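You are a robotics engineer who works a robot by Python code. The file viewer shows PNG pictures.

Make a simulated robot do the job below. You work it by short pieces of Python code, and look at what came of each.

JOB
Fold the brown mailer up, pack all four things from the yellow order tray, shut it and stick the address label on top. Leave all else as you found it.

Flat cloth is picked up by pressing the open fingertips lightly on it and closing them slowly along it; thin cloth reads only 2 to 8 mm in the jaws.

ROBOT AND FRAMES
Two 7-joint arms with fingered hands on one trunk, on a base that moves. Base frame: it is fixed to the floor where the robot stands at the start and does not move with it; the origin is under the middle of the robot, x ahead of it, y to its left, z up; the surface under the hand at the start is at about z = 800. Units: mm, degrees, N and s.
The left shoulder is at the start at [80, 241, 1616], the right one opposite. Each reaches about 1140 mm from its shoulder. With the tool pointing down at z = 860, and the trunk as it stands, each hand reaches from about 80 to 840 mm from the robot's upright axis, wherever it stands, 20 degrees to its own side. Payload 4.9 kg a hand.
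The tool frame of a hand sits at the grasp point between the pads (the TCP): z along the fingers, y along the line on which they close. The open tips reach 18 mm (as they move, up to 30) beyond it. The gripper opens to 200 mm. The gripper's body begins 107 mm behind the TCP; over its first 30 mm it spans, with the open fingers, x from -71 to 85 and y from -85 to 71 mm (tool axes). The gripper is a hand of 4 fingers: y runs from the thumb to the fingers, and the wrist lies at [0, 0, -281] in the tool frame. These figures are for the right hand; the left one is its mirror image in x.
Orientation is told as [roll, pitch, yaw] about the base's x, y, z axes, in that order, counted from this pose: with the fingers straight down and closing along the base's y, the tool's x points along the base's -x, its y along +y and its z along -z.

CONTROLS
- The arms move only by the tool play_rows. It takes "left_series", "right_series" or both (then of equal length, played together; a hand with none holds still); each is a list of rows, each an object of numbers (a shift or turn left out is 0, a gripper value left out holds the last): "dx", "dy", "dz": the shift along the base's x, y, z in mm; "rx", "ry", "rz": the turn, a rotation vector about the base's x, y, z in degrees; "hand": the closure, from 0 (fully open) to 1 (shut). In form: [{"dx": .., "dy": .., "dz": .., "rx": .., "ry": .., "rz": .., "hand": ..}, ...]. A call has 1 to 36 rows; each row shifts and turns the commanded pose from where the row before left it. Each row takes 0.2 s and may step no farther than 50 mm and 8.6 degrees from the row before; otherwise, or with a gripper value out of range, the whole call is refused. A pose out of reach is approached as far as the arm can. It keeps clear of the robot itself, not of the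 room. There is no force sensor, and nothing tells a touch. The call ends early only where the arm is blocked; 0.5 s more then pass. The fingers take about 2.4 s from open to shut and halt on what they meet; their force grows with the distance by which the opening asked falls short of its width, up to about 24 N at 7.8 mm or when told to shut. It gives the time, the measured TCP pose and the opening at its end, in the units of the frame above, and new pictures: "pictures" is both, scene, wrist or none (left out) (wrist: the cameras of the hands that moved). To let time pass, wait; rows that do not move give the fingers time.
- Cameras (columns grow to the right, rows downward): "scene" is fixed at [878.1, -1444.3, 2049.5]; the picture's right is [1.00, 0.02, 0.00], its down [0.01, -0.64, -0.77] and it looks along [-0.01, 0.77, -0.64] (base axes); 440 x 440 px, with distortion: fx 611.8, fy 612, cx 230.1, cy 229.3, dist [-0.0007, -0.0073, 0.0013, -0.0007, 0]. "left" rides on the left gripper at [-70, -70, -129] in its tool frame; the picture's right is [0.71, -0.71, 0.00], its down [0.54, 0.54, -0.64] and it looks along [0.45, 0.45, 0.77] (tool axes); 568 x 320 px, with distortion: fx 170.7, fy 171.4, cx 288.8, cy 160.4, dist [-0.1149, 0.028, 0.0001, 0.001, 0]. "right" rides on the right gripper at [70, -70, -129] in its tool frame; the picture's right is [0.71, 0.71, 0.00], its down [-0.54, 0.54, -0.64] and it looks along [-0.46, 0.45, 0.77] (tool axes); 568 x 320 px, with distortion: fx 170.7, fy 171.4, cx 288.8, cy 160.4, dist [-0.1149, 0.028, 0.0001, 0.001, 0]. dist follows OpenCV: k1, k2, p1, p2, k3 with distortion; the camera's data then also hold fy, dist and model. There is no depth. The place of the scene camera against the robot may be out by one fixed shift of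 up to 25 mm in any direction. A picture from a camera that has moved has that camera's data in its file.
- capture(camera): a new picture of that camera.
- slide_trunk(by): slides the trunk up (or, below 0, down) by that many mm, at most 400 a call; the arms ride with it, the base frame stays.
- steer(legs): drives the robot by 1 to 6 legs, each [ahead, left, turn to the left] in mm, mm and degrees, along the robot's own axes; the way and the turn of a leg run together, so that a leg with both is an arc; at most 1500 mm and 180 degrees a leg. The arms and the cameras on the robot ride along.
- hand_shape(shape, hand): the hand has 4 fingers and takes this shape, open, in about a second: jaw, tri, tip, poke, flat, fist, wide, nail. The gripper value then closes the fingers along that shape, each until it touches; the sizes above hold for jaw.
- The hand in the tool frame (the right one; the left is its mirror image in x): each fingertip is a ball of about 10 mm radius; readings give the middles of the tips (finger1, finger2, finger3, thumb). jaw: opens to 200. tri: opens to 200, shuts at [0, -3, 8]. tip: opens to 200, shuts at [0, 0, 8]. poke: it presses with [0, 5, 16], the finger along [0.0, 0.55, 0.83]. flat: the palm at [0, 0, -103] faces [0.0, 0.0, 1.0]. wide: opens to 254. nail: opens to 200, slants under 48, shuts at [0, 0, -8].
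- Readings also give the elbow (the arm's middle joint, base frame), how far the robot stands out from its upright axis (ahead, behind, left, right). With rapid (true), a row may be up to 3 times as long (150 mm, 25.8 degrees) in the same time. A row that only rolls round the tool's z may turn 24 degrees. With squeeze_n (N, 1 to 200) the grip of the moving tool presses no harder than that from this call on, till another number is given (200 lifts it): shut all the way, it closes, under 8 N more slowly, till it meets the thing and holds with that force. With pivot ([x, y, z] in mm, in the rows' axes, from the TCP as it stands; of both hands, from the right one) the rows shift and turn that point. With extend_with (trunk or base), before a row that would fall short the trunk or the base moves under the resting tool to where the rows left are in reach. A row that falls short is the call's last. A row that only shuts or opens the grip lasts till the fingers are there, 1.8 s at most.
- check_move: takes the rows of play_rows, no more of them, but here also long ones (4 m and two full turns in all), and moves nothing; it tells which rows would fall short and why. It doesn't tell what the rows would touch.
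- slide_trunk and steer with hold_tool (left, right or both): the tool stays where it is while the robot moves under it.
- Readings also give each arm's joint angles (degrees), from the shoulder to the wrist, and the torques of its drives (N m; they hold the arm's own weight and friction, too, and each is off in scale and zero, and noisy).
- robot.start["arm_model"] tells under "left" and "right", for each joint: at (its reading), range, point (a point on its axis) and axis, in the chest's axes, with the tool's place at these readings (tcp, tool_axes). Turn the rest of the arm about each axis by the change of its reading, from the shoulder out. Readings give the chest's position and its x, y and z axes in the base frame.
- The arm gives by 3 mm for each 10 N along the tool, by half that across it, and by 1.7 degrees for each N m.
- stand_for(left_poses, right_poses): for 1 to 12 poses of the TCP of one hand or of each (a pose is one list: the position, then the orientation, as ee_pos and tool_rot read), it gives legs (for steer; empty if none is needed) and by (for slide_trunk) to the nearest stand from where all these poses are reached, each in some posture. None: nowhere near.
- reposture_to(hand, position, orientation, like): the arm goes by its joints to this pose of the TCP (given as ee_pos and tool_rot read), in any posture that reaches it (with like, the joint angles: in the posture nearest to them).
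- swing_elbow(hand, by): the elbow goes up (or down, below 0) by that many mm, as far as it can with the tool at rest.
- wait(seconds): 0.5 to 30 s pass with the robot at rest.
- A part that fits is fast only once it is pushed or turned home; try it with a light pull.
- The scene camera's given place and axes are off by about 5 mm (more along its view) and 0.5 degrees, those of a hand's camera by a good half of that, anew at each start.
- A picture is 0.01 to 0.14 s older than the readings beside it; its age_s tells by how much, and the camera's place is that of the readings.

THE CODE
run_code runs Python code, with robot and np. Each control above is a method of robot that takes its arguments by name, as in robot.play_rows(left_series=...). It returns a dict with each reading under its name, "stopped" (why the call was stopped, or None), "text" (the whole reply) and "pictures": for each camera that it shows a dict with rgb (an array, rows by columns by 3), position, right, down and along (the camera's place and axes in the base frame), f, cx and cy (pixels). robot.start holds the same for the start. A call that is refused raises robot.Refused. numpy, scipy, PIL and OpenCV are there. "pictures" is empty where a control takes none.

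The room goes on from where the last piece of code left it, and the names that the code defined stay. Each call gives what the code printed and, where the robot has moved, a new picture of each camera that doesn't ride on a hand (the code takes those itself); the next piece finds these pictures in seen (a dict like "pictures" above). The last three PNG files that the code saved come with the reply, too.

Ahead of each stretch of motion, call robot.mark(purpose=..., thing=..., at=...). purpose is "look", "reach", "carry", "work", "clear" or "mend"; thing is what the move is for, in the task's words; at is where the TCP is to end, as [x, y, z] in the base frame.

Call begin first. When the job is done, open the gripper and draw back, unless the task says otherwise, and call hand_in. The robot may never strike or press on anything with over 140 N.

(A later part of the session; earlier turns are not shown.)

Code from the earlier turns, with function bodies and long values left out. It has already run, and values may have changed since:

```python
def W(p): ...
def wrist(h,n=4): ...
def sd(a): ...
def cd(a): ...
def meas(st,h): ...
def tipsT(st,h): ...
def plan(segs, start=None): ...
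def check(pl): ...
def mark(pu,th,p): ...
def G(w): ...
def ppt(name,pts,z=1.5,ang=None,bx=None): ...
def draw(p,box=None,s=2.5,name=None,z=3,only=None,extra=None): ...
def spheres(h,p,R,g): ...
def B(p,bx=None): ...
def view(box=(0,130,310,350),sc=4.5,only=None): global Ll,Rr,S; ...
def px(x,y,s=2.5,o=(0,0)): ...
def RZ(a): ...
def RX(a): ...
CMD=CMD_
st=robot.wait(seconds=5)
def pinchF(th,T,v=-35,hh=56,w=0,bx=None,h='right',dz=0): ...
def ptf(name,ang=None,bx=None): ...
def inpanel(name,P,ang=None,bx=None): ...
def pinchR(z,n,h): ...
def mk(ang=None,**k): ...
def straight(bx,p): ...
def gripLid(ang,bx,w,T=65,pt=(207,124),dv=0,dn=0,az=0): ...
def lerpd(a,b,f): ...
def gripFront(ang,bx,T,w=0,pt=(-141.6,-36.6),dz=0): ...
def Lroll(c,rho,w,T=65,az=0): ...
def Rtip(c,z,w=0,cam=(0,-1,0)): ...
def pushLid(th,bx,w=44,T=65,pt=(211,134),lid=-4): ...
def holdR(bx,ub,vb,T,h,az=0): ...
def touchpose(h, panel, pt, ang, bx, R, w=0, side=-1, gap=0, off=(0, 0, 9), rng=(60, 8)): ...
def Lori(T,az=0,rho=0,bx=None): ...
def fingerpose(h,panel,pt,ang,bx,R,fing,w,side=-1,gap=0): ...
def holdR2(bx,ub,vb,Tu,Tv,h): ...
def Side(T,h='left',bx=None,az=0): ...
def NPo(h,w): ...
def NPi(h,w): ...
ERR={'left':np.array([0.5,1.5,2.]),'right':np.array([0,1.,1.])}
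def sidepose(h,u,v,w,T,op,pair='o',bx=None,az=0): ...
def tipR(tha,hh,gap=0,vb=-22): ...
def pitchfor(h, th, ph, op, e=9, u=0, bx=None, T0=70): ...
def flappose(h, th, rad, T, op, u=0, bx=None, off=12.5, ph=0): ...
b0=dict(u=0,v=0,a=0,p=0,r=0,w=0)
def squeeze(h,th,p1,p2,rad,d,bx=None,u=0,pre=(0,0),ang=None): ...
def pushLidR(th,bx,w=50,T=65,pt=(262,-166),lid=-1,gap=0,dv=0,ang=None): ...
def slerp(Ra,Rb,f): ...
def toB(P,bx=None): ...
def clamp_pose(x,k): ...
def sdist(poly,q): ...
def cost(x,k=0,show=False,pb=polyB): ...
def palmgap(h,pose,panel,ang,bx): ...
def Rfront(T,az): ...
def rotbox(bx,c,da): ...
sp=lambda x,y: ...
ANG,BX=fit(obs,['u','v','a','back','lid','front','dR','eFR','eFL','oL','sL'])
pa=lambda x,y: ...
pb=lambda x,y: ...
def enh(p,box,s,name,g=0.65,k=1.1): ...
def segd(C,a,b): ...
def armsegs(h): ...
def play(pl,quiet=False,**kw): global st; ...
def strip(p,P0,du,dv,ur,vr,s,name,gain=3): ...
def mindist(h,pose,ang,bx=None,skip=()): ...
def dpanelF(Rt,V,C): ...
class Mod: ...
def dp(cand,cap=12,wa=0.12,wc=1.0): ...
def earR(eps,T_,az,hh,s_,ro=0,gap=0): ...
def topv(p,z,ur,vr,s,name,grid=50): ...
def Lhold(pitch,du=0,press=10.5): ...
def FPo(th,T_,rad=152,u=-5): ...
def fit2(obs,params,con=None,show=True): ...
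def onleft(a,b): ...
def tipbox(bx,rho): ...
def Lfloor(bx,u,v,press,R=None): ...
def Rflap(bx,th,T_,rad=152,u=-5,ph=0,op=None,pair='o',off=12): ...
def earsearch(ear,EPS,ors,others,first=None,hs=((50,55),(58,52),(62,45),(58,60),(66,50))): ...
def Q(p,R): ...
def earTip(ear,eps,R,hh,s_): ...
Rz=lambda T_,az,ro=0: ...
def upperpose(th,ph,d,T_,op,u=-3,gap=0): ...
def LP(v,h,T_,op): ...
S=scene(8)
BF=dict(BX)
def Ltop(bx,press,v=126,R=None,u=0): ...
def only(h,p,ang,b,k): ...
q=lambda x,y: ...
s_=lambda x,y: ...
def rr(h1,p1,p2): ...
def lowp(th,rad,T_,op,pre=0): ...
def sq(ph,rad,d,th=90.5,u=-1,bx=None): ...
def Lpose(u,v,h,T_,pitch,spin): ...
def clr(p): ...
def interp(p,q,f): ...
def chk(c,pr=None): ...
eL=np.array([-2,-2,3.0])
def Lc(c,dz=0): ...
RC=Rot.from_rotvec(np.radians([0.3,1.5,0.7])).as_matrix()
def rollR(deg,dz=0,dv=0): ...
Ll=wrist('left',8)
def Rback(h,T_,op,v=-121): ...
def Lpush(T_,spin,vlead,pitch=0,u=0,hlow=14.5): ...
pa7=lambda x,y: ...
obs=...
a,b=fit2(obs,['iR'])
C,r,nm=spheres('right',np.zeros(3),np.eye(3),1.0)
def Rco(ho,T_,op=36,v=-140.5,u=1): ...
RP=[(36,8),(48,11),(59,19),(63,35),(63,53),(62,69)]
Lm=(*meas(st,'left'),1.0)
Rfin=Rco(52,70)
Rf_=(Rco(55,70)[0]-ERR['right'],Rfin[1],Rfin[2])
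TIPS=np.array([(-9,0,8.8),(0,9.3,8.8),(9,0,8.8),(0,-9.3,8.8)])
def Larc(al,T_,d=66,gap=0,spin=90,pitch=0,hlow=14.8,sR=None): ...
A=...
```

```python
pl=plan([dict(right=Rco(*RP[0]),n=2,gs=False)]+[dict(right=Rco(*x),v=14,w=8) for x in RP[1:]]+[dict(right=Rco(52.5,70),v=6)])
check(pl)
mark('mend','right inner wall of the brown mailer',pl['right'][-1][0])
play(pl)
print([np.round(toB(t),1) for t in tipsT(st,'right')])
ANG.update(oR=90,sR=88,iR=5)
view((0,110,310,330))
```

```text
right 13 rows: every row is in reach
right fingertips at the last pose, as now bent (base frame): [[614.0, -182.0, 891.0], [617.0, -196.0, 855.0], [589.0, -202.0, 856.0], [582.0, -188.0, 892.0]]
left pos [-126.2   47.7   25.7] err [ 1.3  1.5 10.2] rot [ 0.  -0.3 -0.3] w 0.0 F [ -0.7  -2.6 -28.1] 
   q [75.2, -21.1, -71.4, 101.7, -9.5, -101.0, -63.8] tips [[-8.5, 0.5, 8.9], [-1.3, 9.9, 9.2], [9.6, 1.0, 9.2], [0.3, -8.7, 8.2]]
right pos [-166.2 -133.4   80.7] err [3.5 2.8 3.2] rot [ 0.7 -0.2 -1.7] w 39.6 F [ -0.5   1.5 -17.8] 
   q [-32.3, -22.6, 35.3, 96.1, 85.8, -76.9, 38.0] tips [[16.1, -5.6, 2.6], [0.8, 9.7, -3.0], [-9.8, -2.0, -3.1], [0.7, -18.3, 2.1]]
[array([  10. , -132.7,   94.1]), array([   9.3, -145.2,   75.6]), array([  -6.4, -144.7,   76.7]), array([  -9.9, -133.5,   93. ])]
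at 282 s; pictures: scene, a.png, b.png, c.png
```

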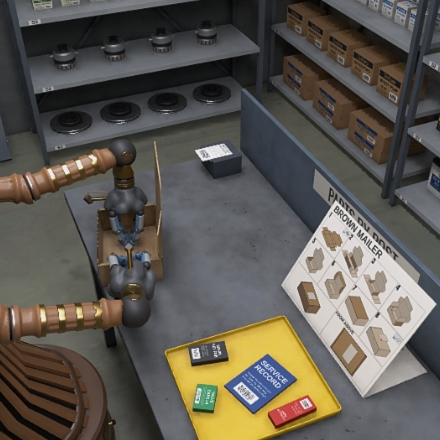

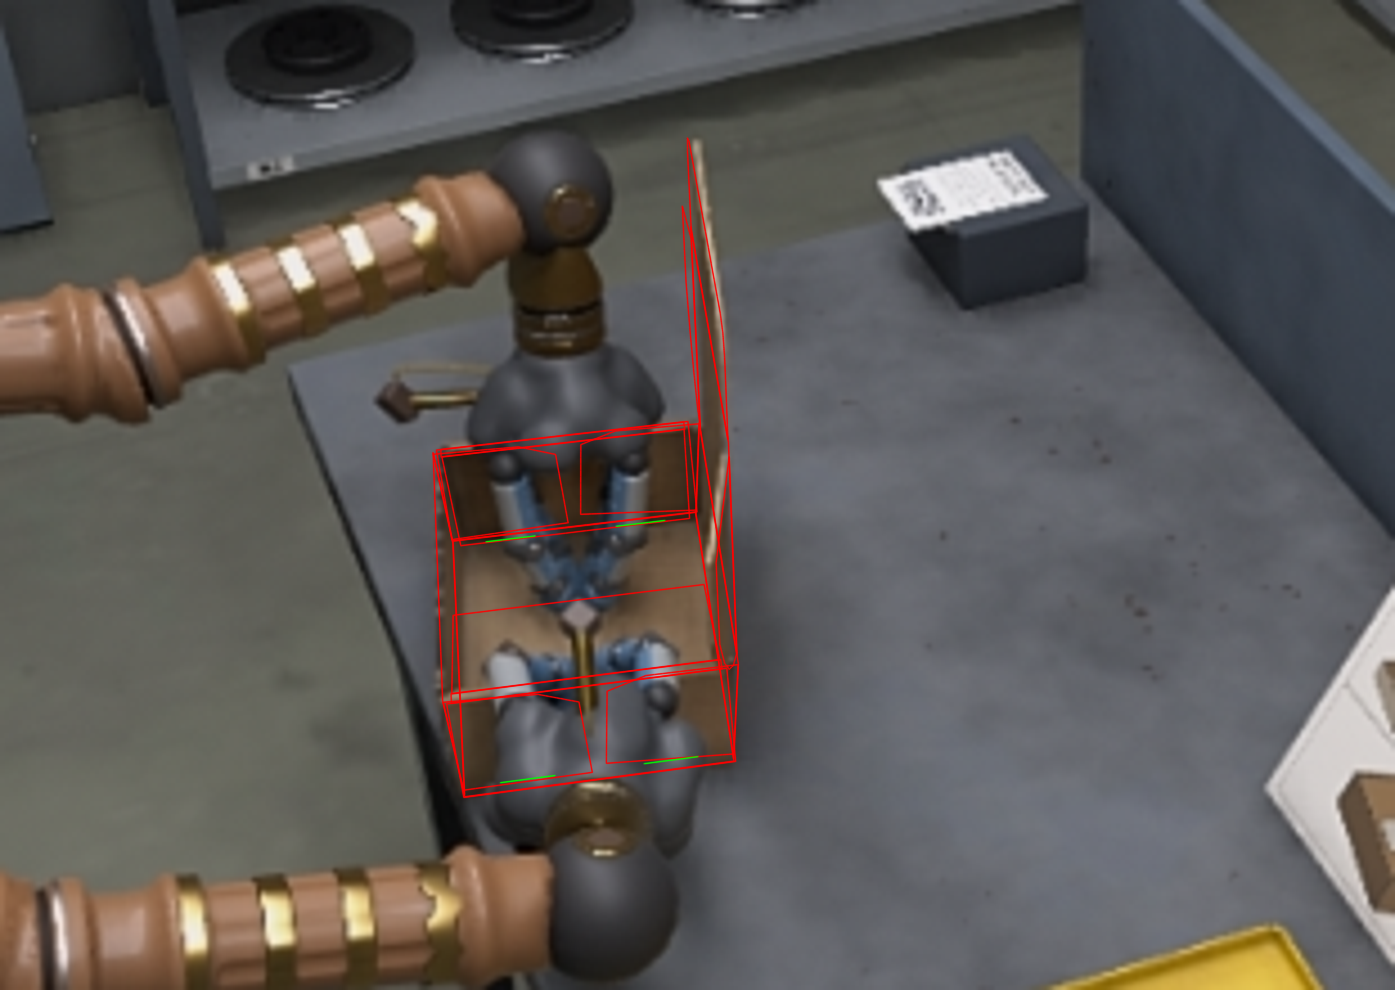

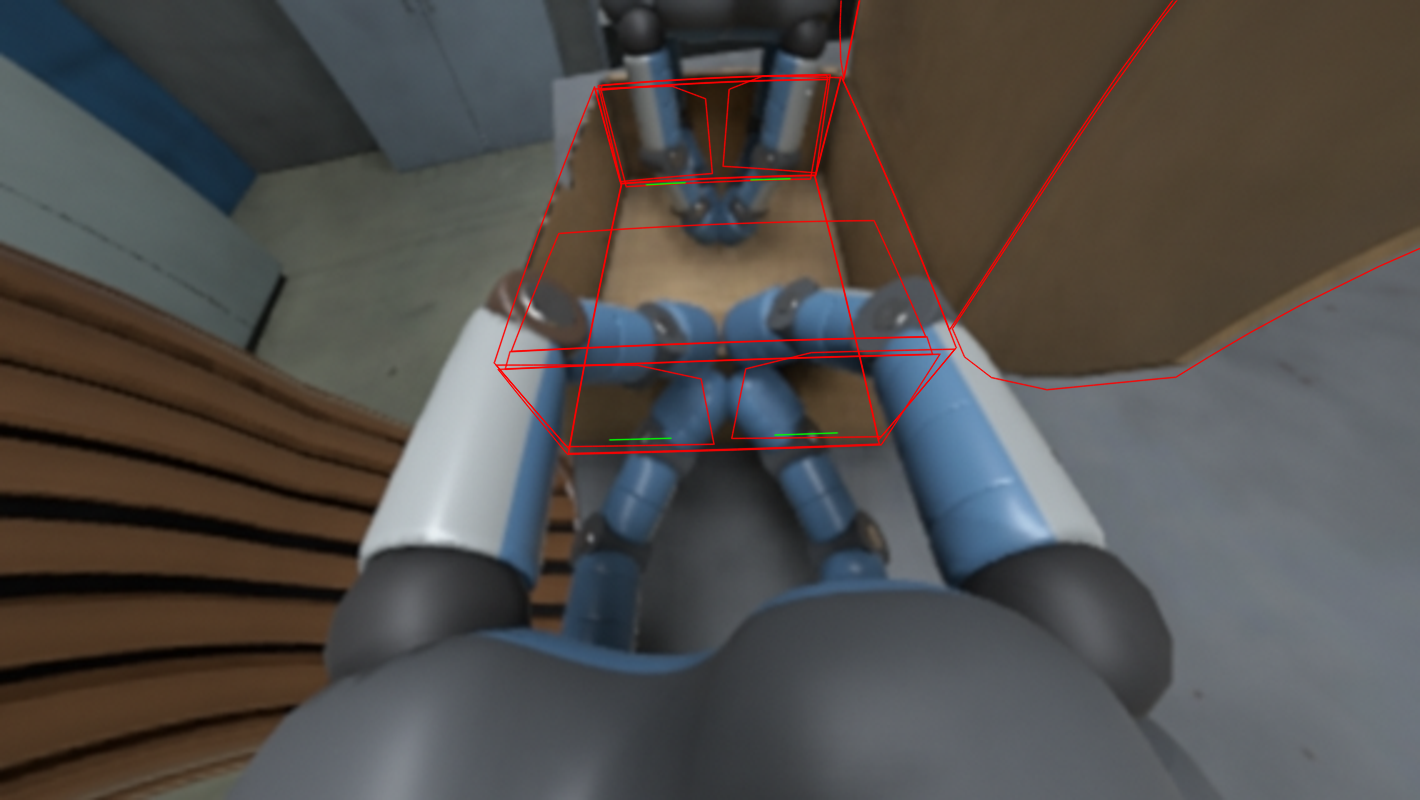

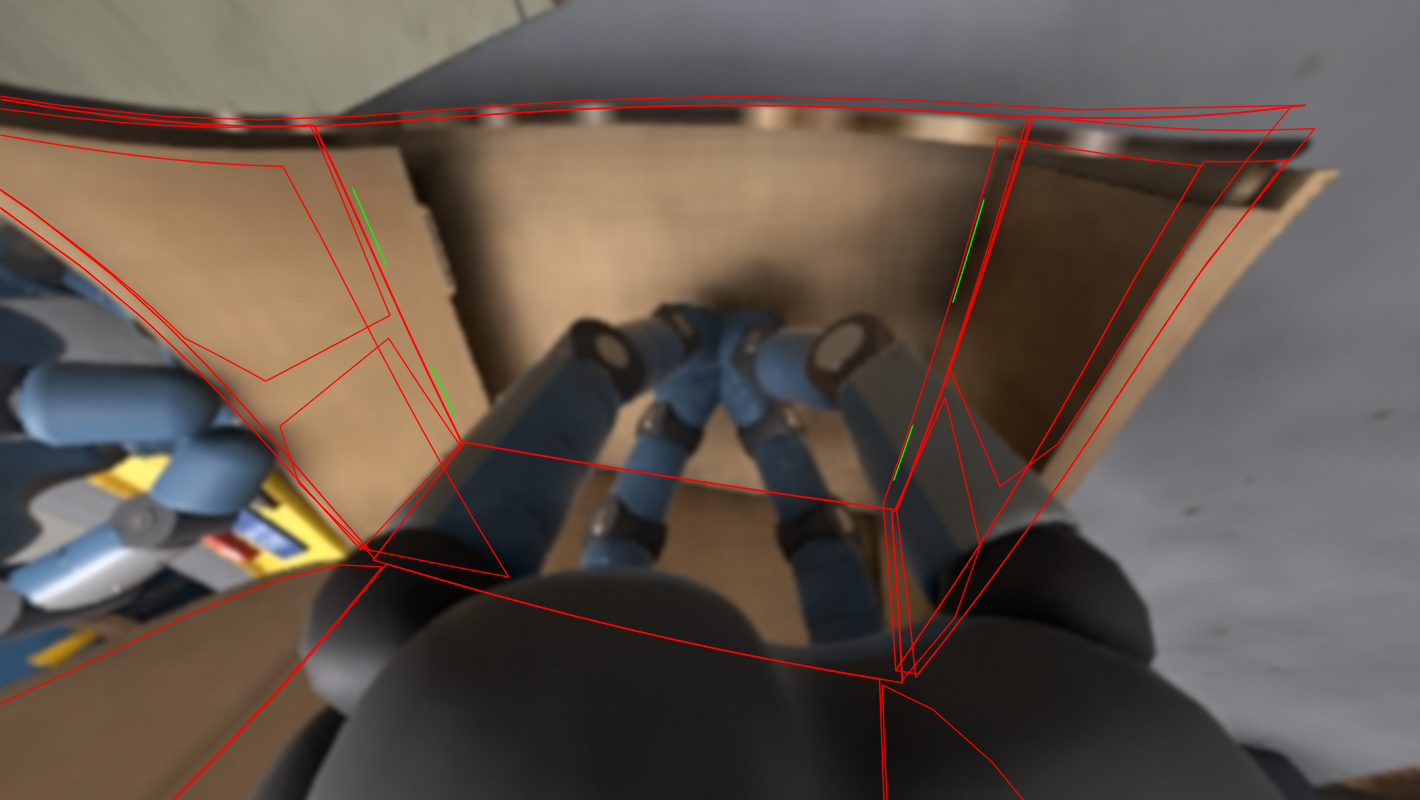

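```python
Ll=wrist('left',8); Rr=wrist('right',8)
enh(Ll,(0,30,220,240),5.5,'a.png',0.7); enh(Rr,(180,90,400,200),6,'b.png',0.6); enh(S,(85,225,175,300),14,'c.png',0.7)
```

```text
at 282 s; pictures: a.png, b.png, c.png
```

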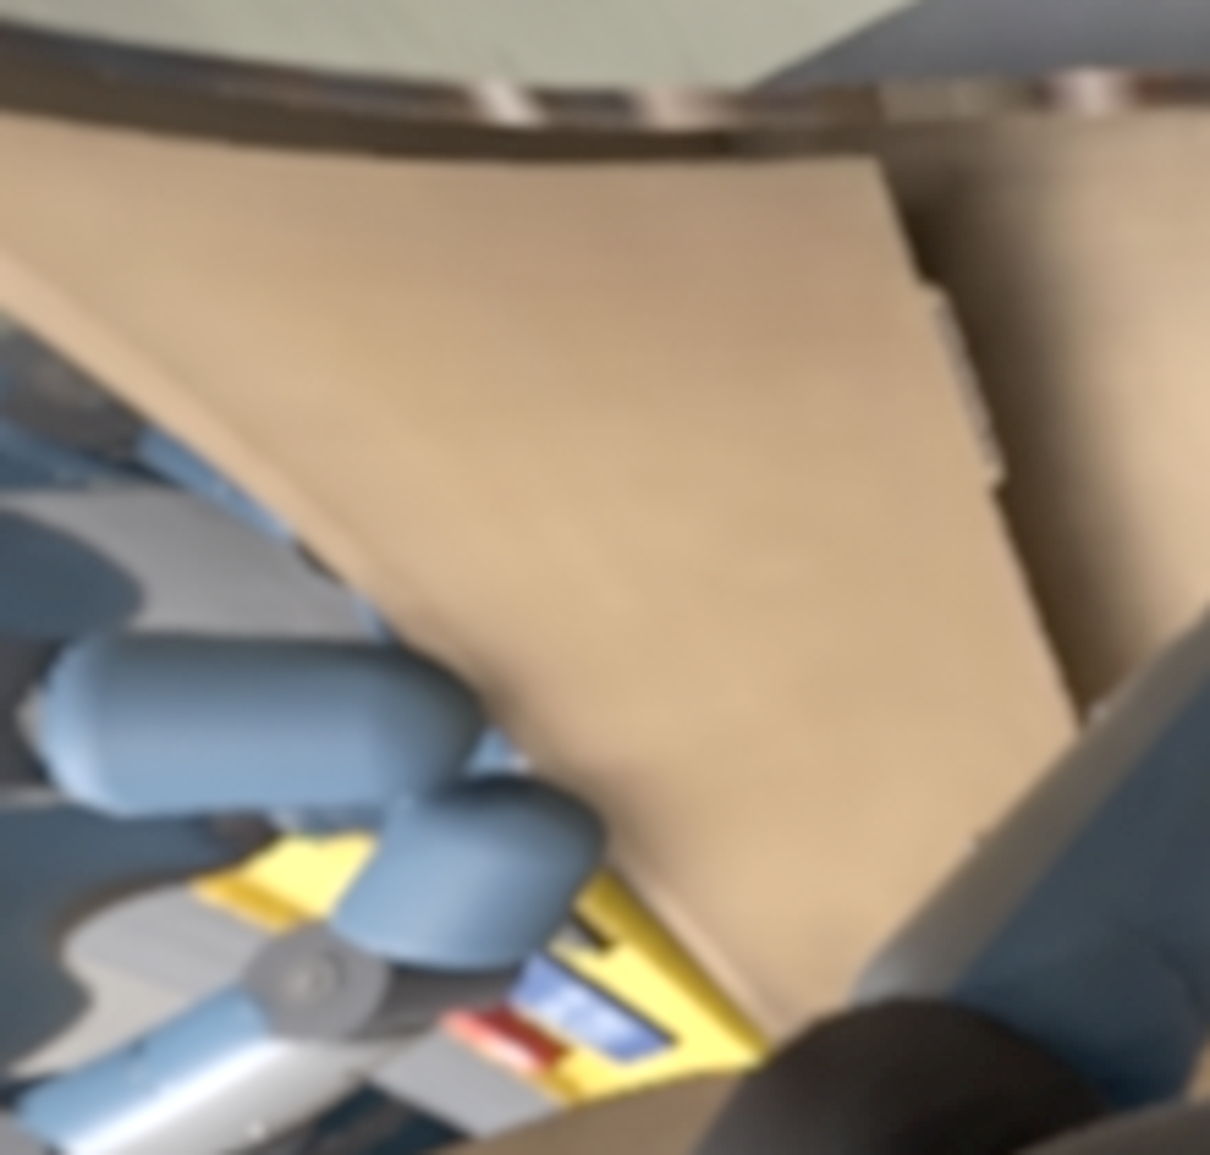

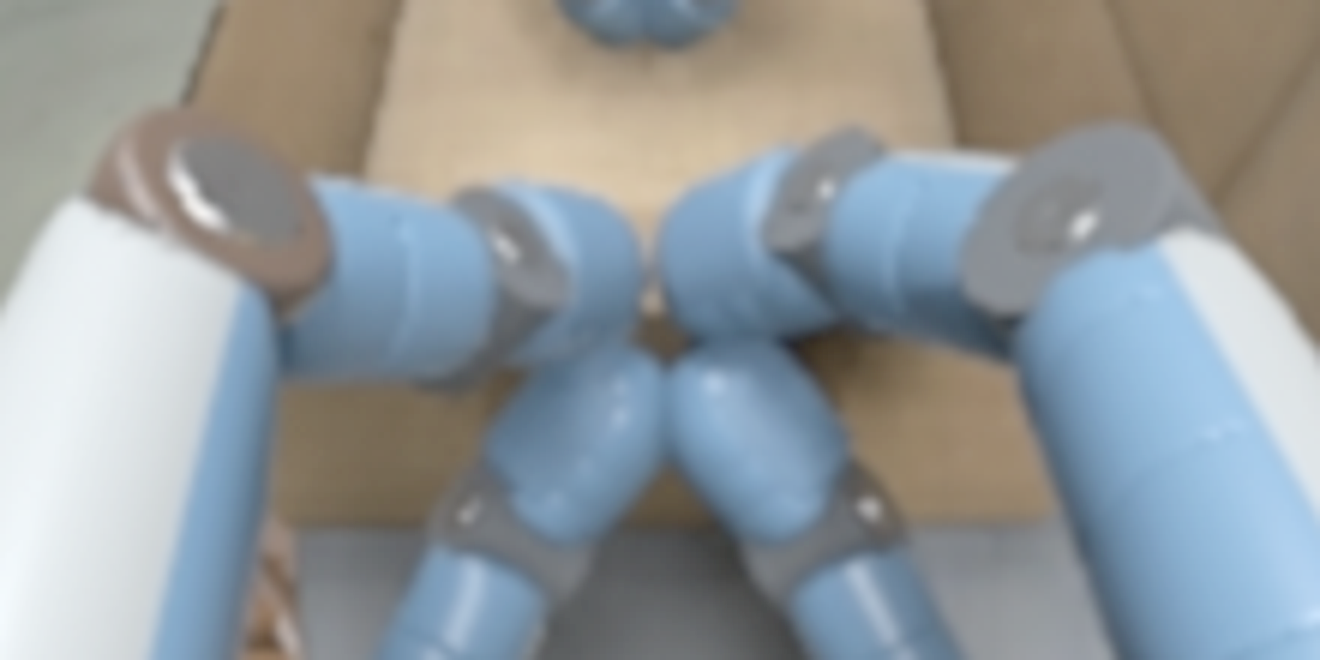

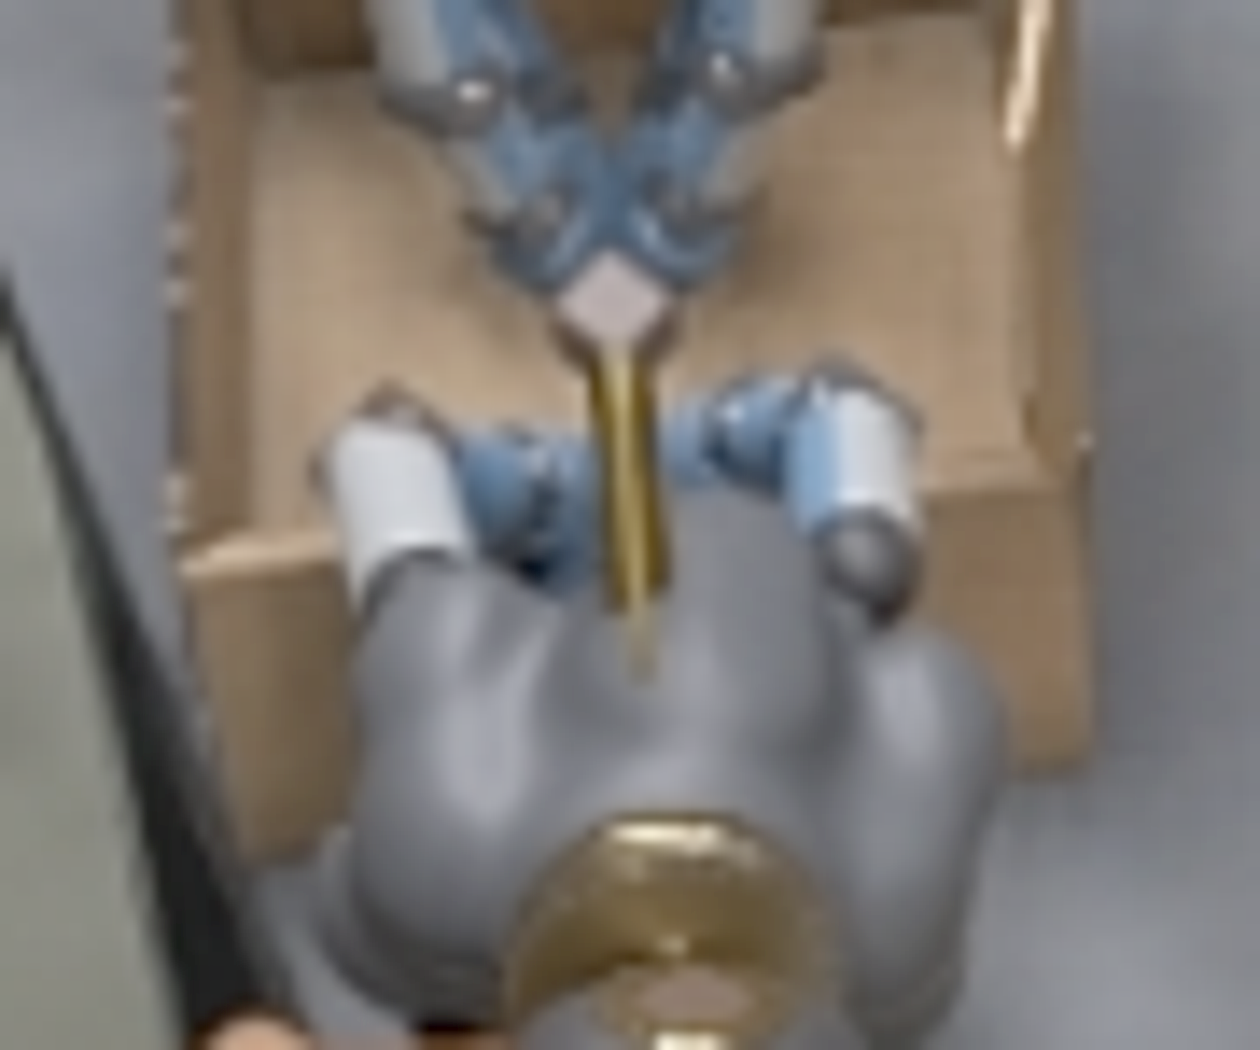

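```python
pa=lambda x,y: px(x,y,5.5,(0,30)); pc=lambda x,y: px(x,y,14,(85,225)); pb=lambda x,y: px(x,y,6,(180,90))
obs=[(Ll,'iR',(-81,-301),pa(877,160)),(Ll,'iR',((-81,-301),(81,-301)),pa(1075,720)),(Ll,'iR',((-81,-301),(81,-301)),pa(997,500)),
     (Ll,'sR',((-81,-212.5),(81,-212.5)),pa(140,410)),(Ll,'sR',((-81,-212.5),(81,-212.5)),pa(740,1020)),
     (S,'oR',(-87,-212.5),pc(185,572)),(S,'oR',((-81,-212.5),(81,-212.5)),pc(980,488)),(S,'iR',(81,-301),pc(1022,392)),
     (S,'oR',(-87,-131),pc(243,870)),(S,'oR',(87,-131),pc(1090,765)),(Rr,'oR',((-81,-131),(81,-131)),pb(1000,523)),(Rr,'oR',((-81,-131),(81,-131)),pb(350,528))]
ANG.update(oR=88,sR=92,iR=35)
a,b=fit2(obs,['oR','iR'])
a,b=fit2(obs,['oR','iR','u','v','a'])
print(a['oR']+a['sR']+a['iR'])
for k,pt in (('oR',(0,-212.5)),('sR',(0,-221)),('iR',(0,-301))): print(k,np.round(toB(ppt(k,[pt],1.5,a,b)[0],BF),1))
```

```text
{'oR': 90.8, 'iR': 32.7} res [-1.   0.9 -0.8  0.5 -0.7  1.3  2.9 -0.4 -0.5 -0.6  0.9 -0.6  0.3  0.2 -0.1 -0.4 -0.4  0.4 -0.5 -0.4 -0.7 -3.1]
{'oR': 88.8, 'iR': 33.7, 'u': -133.1, 'v': 5.3, 'a': -15.0} res [-0.2  0.2 -0.1 -0.4 -0.8  1.7  2.3  0.2 -0.3 -0.3  0.4 -0.7  0.2 -0.   1.1 -0.3 -0.2  0.5 -0.1 -0.  -0.6 -0.2]
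214.57338331501873
oR [  -1.5 -130.2   83. ]
sR [  -1.3 -121.7   82.9]
iR [  0.7 -55.8  37.5]
at 282 s; pictures: none, as the robot has not moved
```

```python
BF.update(u=-133.5,v=4.5,a=-14.4); BX=dict(BF); ANG.update(oR=89.5,sR=92,iR=33.3)
Rm=(*meas(st,'right'),1.0)
def LA(al,T_,gap=0,d=64,sR=92,dv=0,dz=0,hlow=17.5):
    p,A,tp=Larc(al,T_,d=d,gap=gap,sR=sR,hlow=hlow)
    return (p[0]+eL+RZ(BF['a'])@np.array([0,dv,dz]),p[1],1.0)
up=(CMD['left'][0]+[0,0,16],CMD['left'][1],1.0)
way=[dict(left=up,v=16),dict(left=LA(55,27,gap=30),v=30),dict(left=LA(55,30,gap=3),v=16)]+[dict(left=LA(al,T_),v=10) for al,T_ in ((42,36),(29,41),(18,43))]
pl=plan(way); check(pl)
for p in pl['left']:
    q=(p[0]-eL,p[1],1.0); print(np.round(toB(q[0])),only('left',q,ANG,BF,['iR']),only('left',q,ANG,BF,['base']),only('left',q,ANG,BF,['front','back','lid','sL','iL','dL']),rr(0,q,Rm))
```

```text
left 13 rows: every row is in reach
left fingertips at the last pose, as now bent (base frame): [[586.0, -149.0, 827.0], [598.0, -148.0, 828.0], [598.0, -138.0, 818.0], [584.0, -139.0, 819.0]]
[-3. 44. 28.] (65.2, 'f21', 'iR') (4.9, 'f3tip', 'base') (8.8, 'f30', 'iL') (123.2, 'f20', 'f1tip')
[-2. 24. 43.] (52.1, 'f21', 'iR') (18.6, 'f3tip', 'base') (23.0, 'body', 'lid') (107.3, 'f20', 'f1tip')
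[-2.  4. 57.] (40.3, 'f22', 'iR') (32.4, 'f3tip', 'base') (24.4, 'body', 'lid') (92.3, 'f21', 'f1tip')
[ -1. -16.  71.] (30.2, 'f2tip', 'iR') (46.3, 'f3tip', 'base') (25.7, 'body', 'lid') (75.6, 'f21', 'f1tip')
[  0. -36.  85.] (30.2, 'f1tip', 'iR') (60.1, 'f3tip', 'base') (26.9, 'body', 'lid') (58.6, 'f21', 'f1tip')
[ -0. -44.  74.] (16.7, 'f2tip', 'iR') (48.7, 'f3tip', 'base') (26.4, 'body', 'lid') (50.0, 'f21', 'f1tip')
[  0. -52.  62.] (3.3, 'f2tip', 'iR') (37.3, 'f3tip', 'base') (25.9, 'body', 'lid') (42.9, 'f21', 'f1tip')
[  0. -56.  54.] (-5.4, 'f1tip', 'iR') (29.0, 'f3tip', 'base') (25.4, 'body', 'lid') (40.6, 'f21', 'f1tip')
[  0. -61.  46.] (-9.7, 'f1tip', 'iR') (20.8, 'f3tip', 'base') (24.9, 'body', 'lid') (38.9, 'f21', 'f1tip')
[ -0. -66.  40.] (-9.7, 'f22', 'iR') (15.0, 'f3tip', 'base') (24.6, 'body', 'lid') (36.6, 'f21', 'f1tip')
[  0. -71.  35.] (-10.5, 'f11', 'iR') (9.2, 'f3tip', 'base') (24.2, 'body', 'lid') (35.0, 'f21', 'f1tip')
[ -0. -76.  32.] (-8.1, 'f21', 'iR') (6.0, 'f3tip', 'base') (24.0, 'body', 'lid') (31.6, 'f21', 'f2tip')
[  0. -81.  28.] (-10.5, 'f11', 'iR') (2.9, 'f3tip', 'base') (23.9, 'body', 'lid') (28.0, 'f21', 'f2tip')
at 282 s; pictures: scene
```

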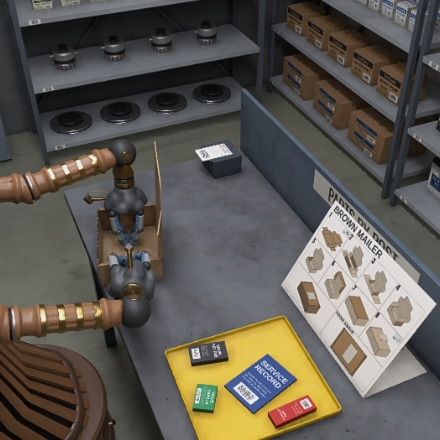

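```python
way=[dict(left=up,v=16),dict(left=LA(55,28,gap=15),v=28),dict(left=LA(53,31,gap=1),v=16)]+[dict(left=LA(al,T_),v=10) for al,T_ in ((42,36),(29,41),(17,43))]
pl=plan(way)
mark('work','right inner wall of the brown mailer',pl['left'][-1][0])
play(pl)
print([np.round(toB(t),1) for t in tipsT(st,'right')]); print([np.round(toB(t),1) for t in tipsT(st,'left')])
ANG.update(oR=90,sR=92,iR=71)
view((0,110,310,330))
```

```text
left pos [-154.5  -75.    29.2] err [ 1.5  2.4 -2.2] rot [-0.2 -0.2 -0.2] w 0.0 F [-1.3 -8.  -7.1] 
   q [82.2, -28.5, -65.6, 94.5, 11.9, -104.1, -73.0] tips [[-8.5, 0.5, 8.9], [0.7, 9.2, 8.4], [8.7, 0.2, 9.2], [0.3, -10.2, 8.9]]
right pos [-167.4 -135.7   77.1] err [ 2.4  0.5 -0.4] rot [ 0.2 -0.1 -2. ] w 35.8 F [-0.2  5.1 -7.4] 
   q [-32.1, -23.1, 35.0, 96.4, 85.6, -76.3, 37.9] tips [[21.8, -5.0, 6.4], [-1.1, 24.2, 7.2], [-21.9, 1.7, 6.4], [0.6, -25.6, 7.3]]
[array([  14.4, -131.8,   92.4]), array([  17.9, -143.6,   57.4]), array([ -12.7, -143.8,   59.6]), array([ -15.2, -131. ,   92.5])]
[array([ -6.2, -92.9,  27. ]), array([  6.4, -92.4,  27.2]), array([  5.8, -84.1,  18.4]), array([ -7.5, -82.9,  17.6])]
at 286 s; pictures: scene, a.png, b.png, c.png
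```

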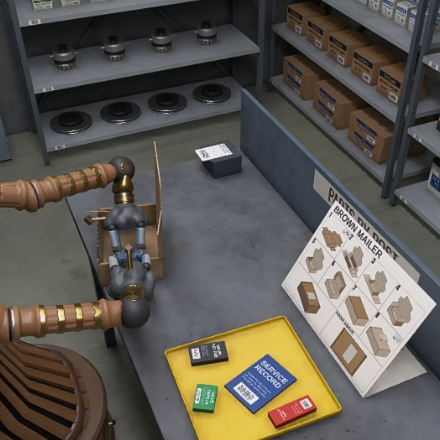

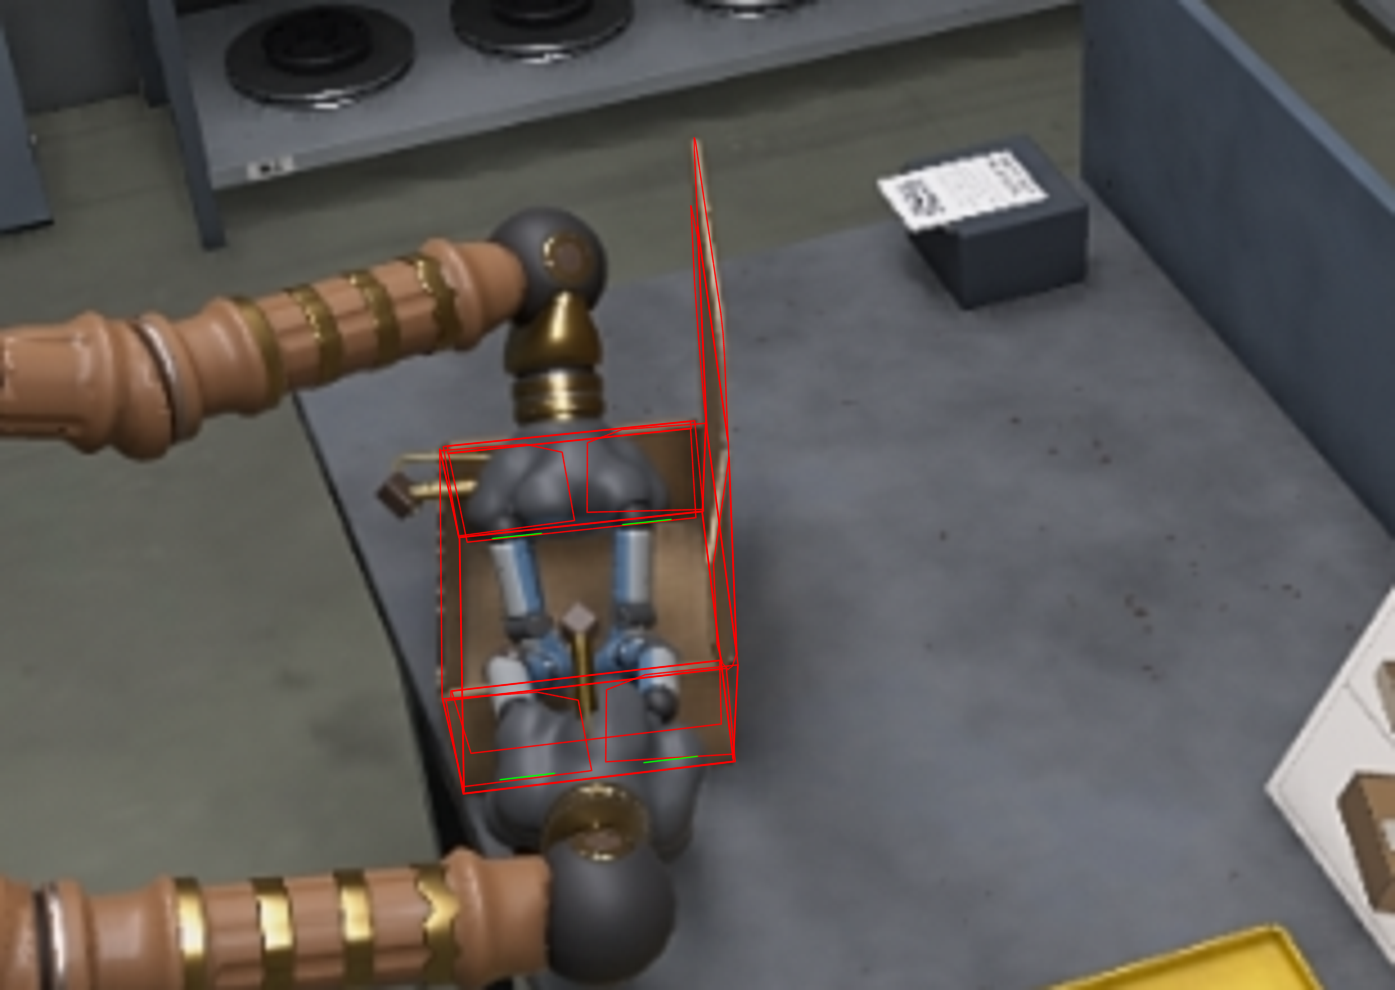

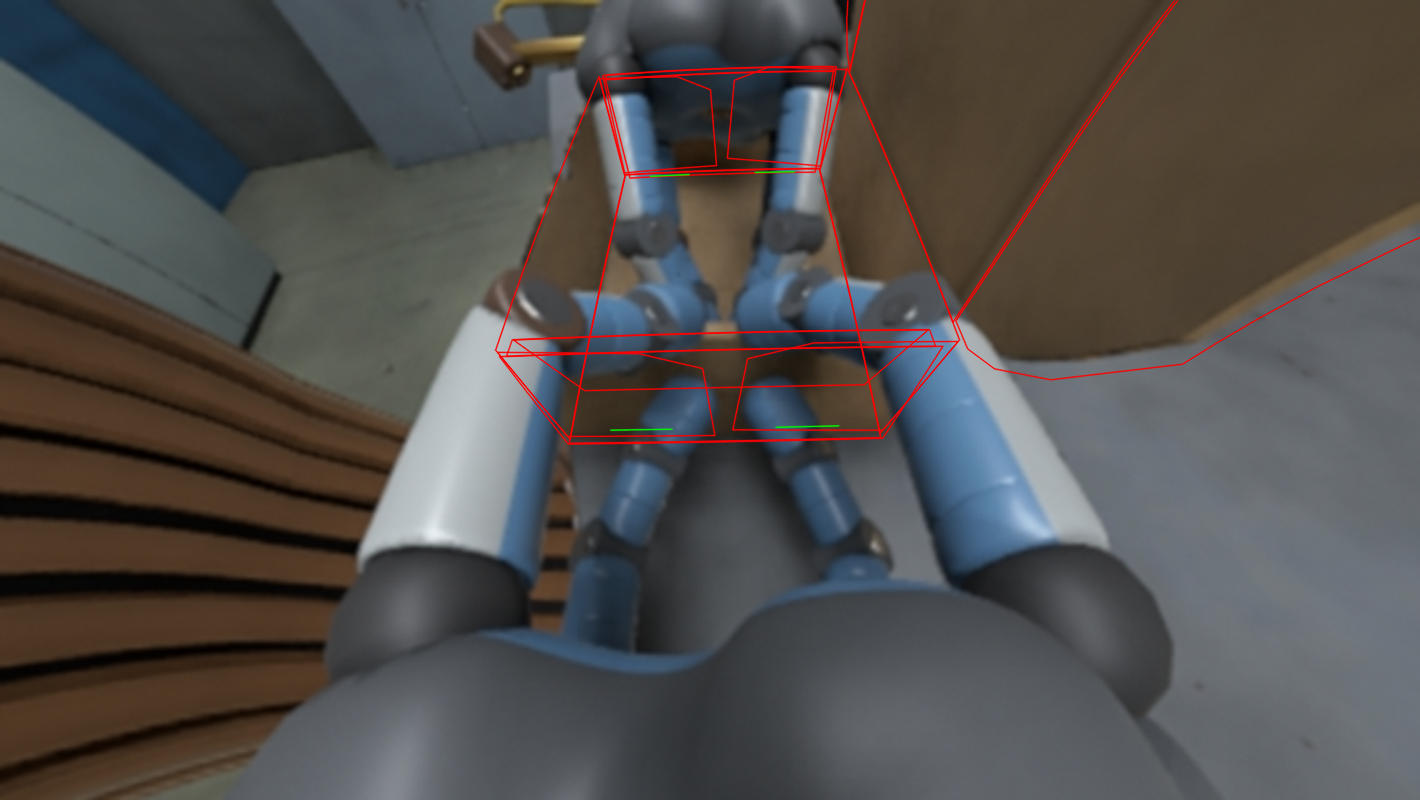

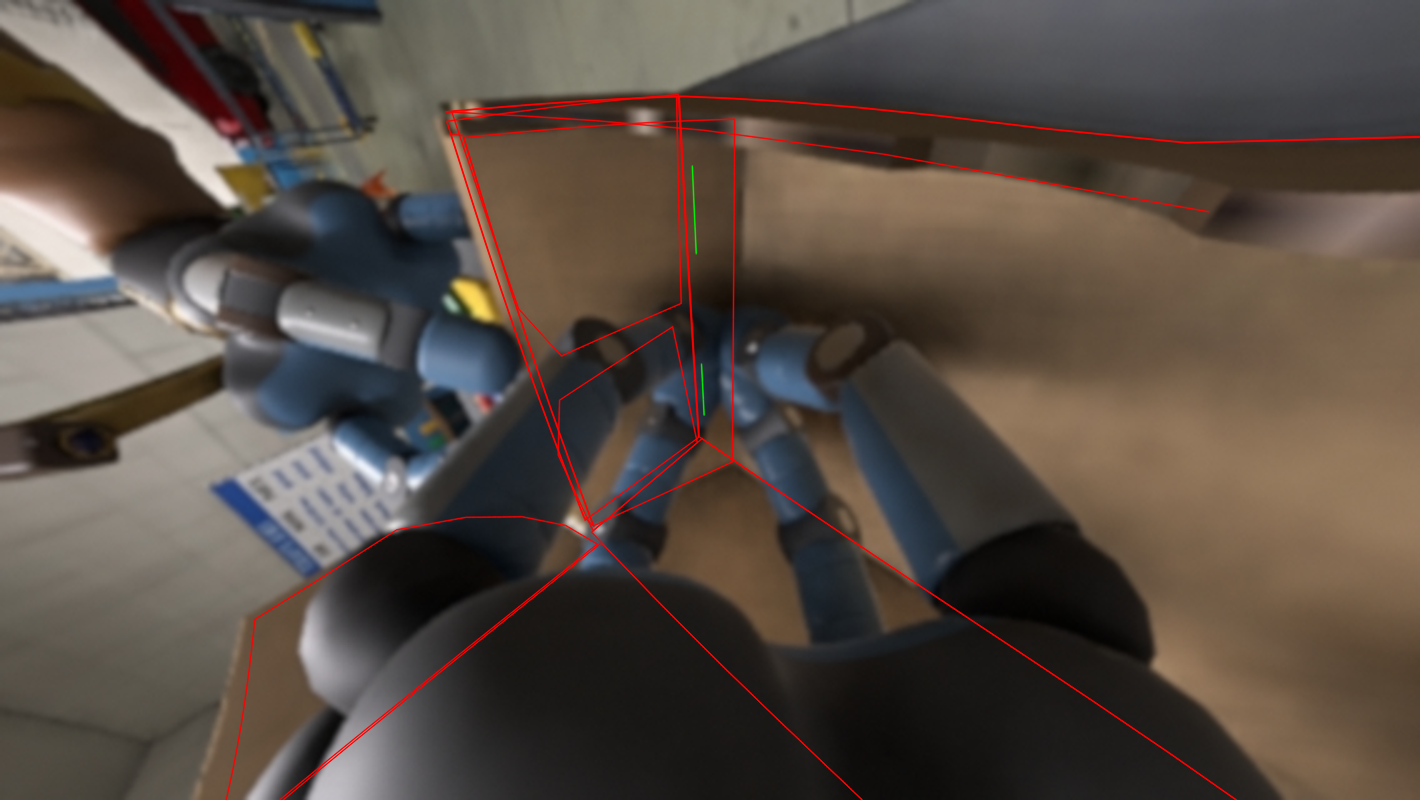

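```python
def sh(h,du=0,dv=0,dz=0,g=None):
    p,R,c=CMD[h]; return (p+RZ(BX['a'])@np.array([du,dv,dz]),R,c if g is None else g)
tl=sh('left',0,-16,2); tr=sh('right',0,6,2)
mark('work','right inner wall of the brown mailer',tl[0])
play(plan([dict(left=tl,right=tr,n=5)]))
print([np.round(toB(t),1) for t in tipsT(st,'right')]); print([np.round(toB(t),1) for t in tipsT(st,'left')])
ANG.update(oR=90,sR=75,iR=102)
view((0,110,310,330))
```

```text
left pos [-154.5  -79.3   30.7] err [ 5.4 13.6 -2.7] rot [ 0.3 -0.3  0.5] w 0.0 F [ -7.7 -26.7  -6.1] 
   q [81.2, -29.1, -65.3, 95.1, 11.2, -103.4, -72.1] tips [[-8.2, -2.1, 8.0], [1.3, 7.7, 7.6], [9.5, -2.0, 9.1], [-0.3, -11.5, 8.9]]
right pos [-167.9 -137.5   77.9] err [ 0.4 -7.2 -1.6] rot [-0.4  0.  -2. ] w 37.3 F [ 5.1 21.3 -7.1] 
   q [-32.0, -23.3, 35.0, 97.0, 85.1, -76.2, 38.4] tips [[21.9, -4.6, 6.4], [-0.8, 24.2, 6.2], [-23.5, 1.9, 5.7], [0.3, -27.5, 7.4]]
[array([  14.7, -133.7,   92.9]), array([  18.1, -146.5,   58.7]), array([ -13.7, -147. ,   59.5]), array([ -16.7, -132.3,   94.2])]
[array([ -6.8, -95. ,  27.7]), array([  6.9, -94.8,  28.2]), array([  5.8, -86.5,  18.5]), array([ -7.8, -86.6,  18.8])]
at 287 s; pictures: scene, a.png, b.png, c.png
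```

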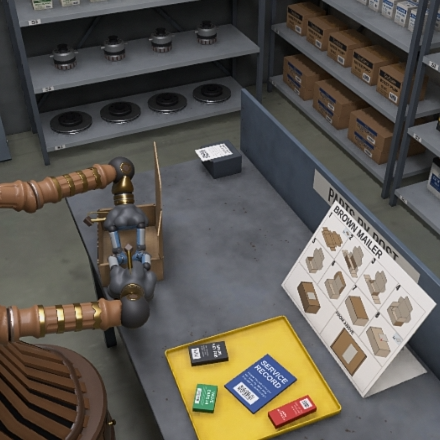

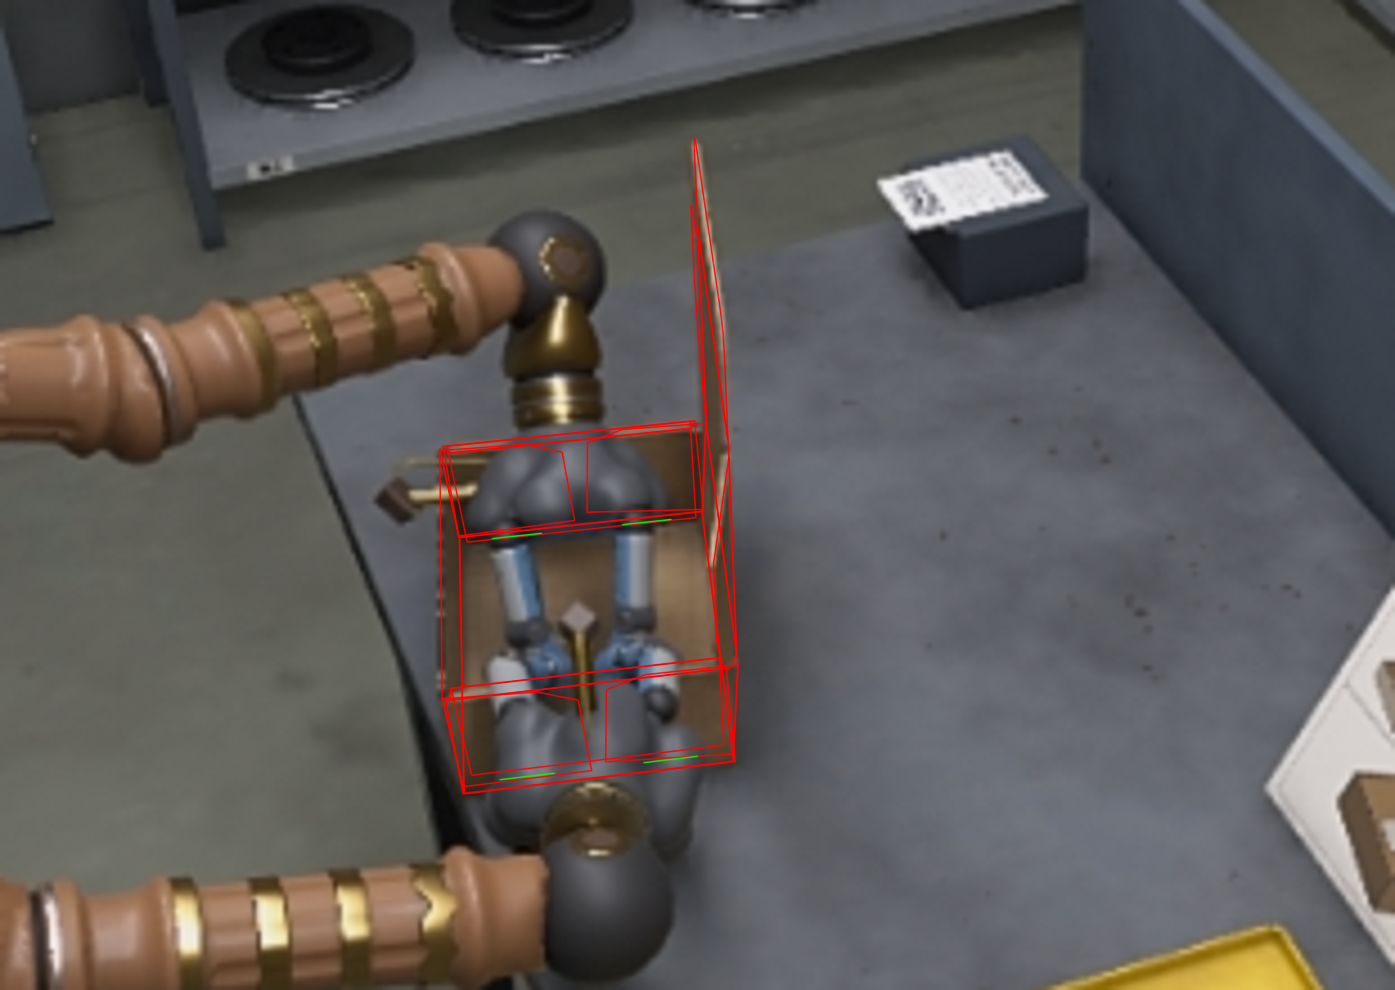

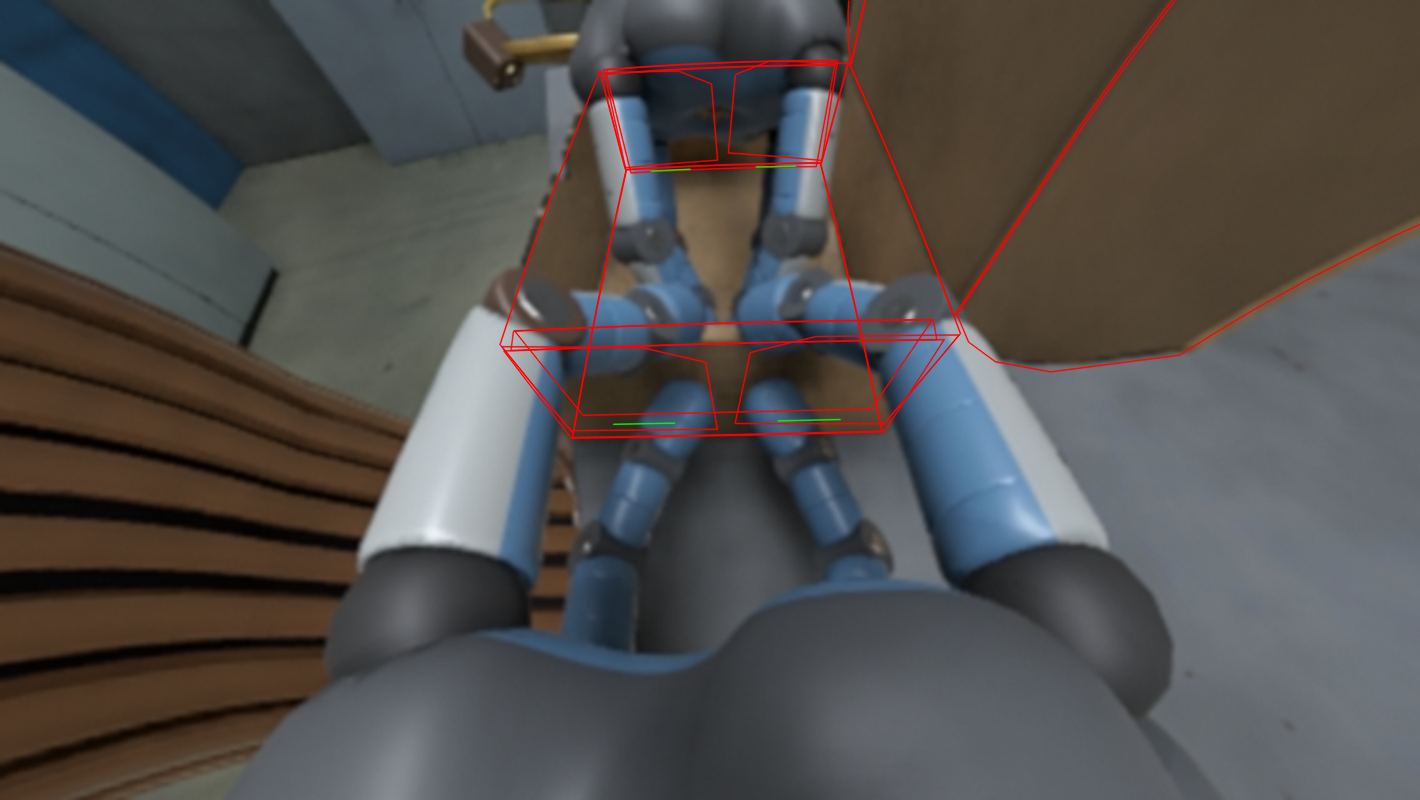

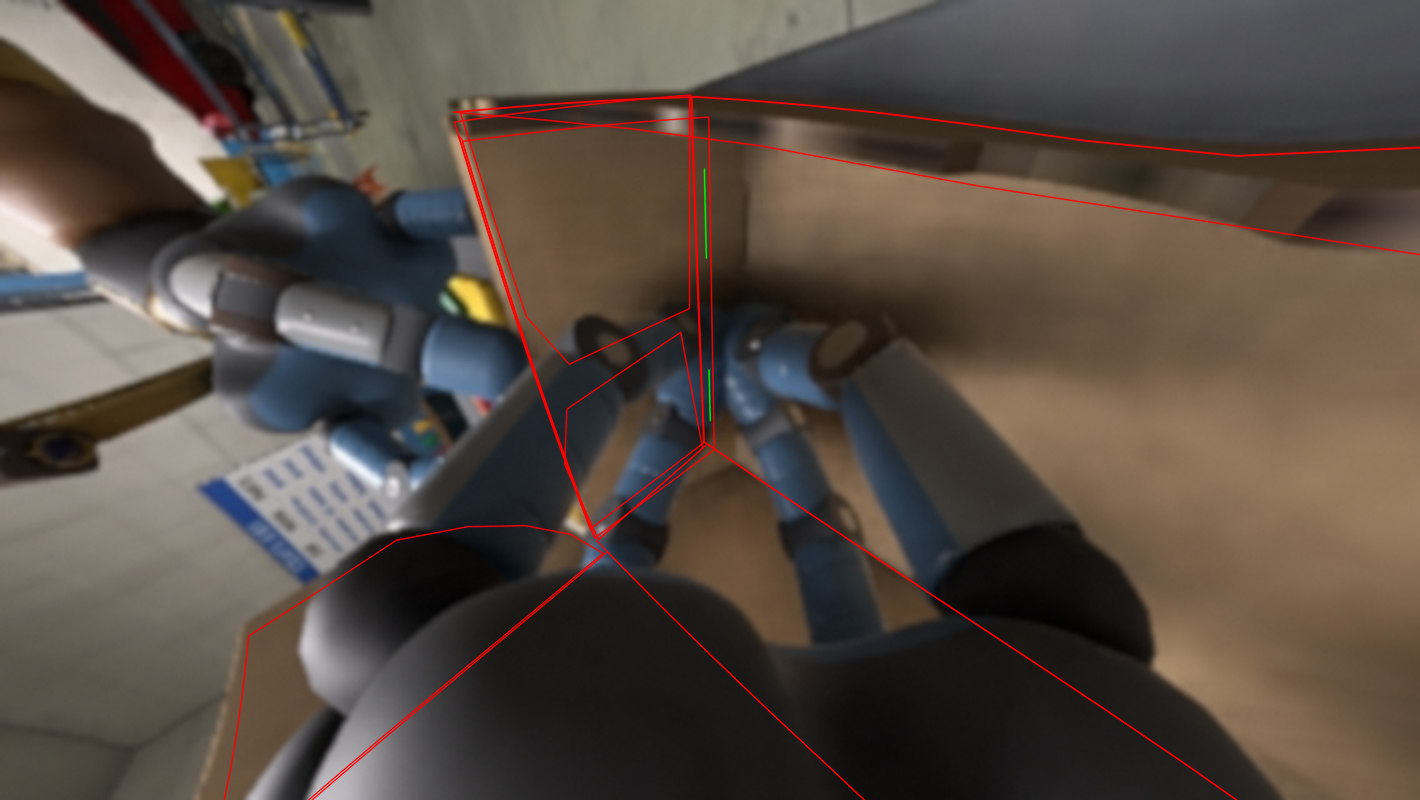

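```python
tl=sh('left',0,-3,5.5); tr=sh('right',0,4,3.5)
mark('work','right inner wall of the brown mailer',tl[0])
play(plan([dict(left=tl,right=tr,n=4)]))
print([np.round(toB(t),1) for t in tipsT(st,'right')]); print([np.round(toB(t),1) for t in tipsT(st,'left')])
Ll=wrist('left',4); draw(Ll,name='c.png',z=1.5)
```

```text
left pos [-157.8  -89.9   34.2] err [ 2.9  5.9 -4.7] rot [ 0.1 -0.2  0.3] w 0.0 F [ -6.2 -13.4   4. ] 
   q [80.4, -29.7, -65.2, 95.4, 11.1, -103.2, -71.6] tips [[-8.2, -1.4, 7.6], [1.3, 7.7, 7.6], [9.1, -0.4, 9.5], [-0.3, -11.5, 8.9]]
right pos [-164.4 -130.2   79.7] err [ 2.8 -3.7 -3.3] rot [-0.3  0.1 -1.9] w 36.1 F [ 5.4 15.8 -4.9] 
   q [-33.3, -23.6, 34.8, 97.6, 85.2, -75.2, 39.2] tips [[22.1, -5.2, 6.3], [-1.6, 24.4, 6.0], [-23.5, 1.9, 5.7], [-0.3, -25.5, 7.0]]
[array([  15.9, -125.6,   95.3]), array([  19.1, -139. ,   60. ]), array([ -12.2, -139. ,   61.3]), array([ -14.3, -125.4,   94.5])]
[array([  -6.8, -106.2,   31.9]), array([   6.3, -105.9,   31.7]), array([  6.1, -98.9,  22.7]), array([ -8.4, -97.7,  22.3])]
at 288 s; pictures: scene, c.png
```

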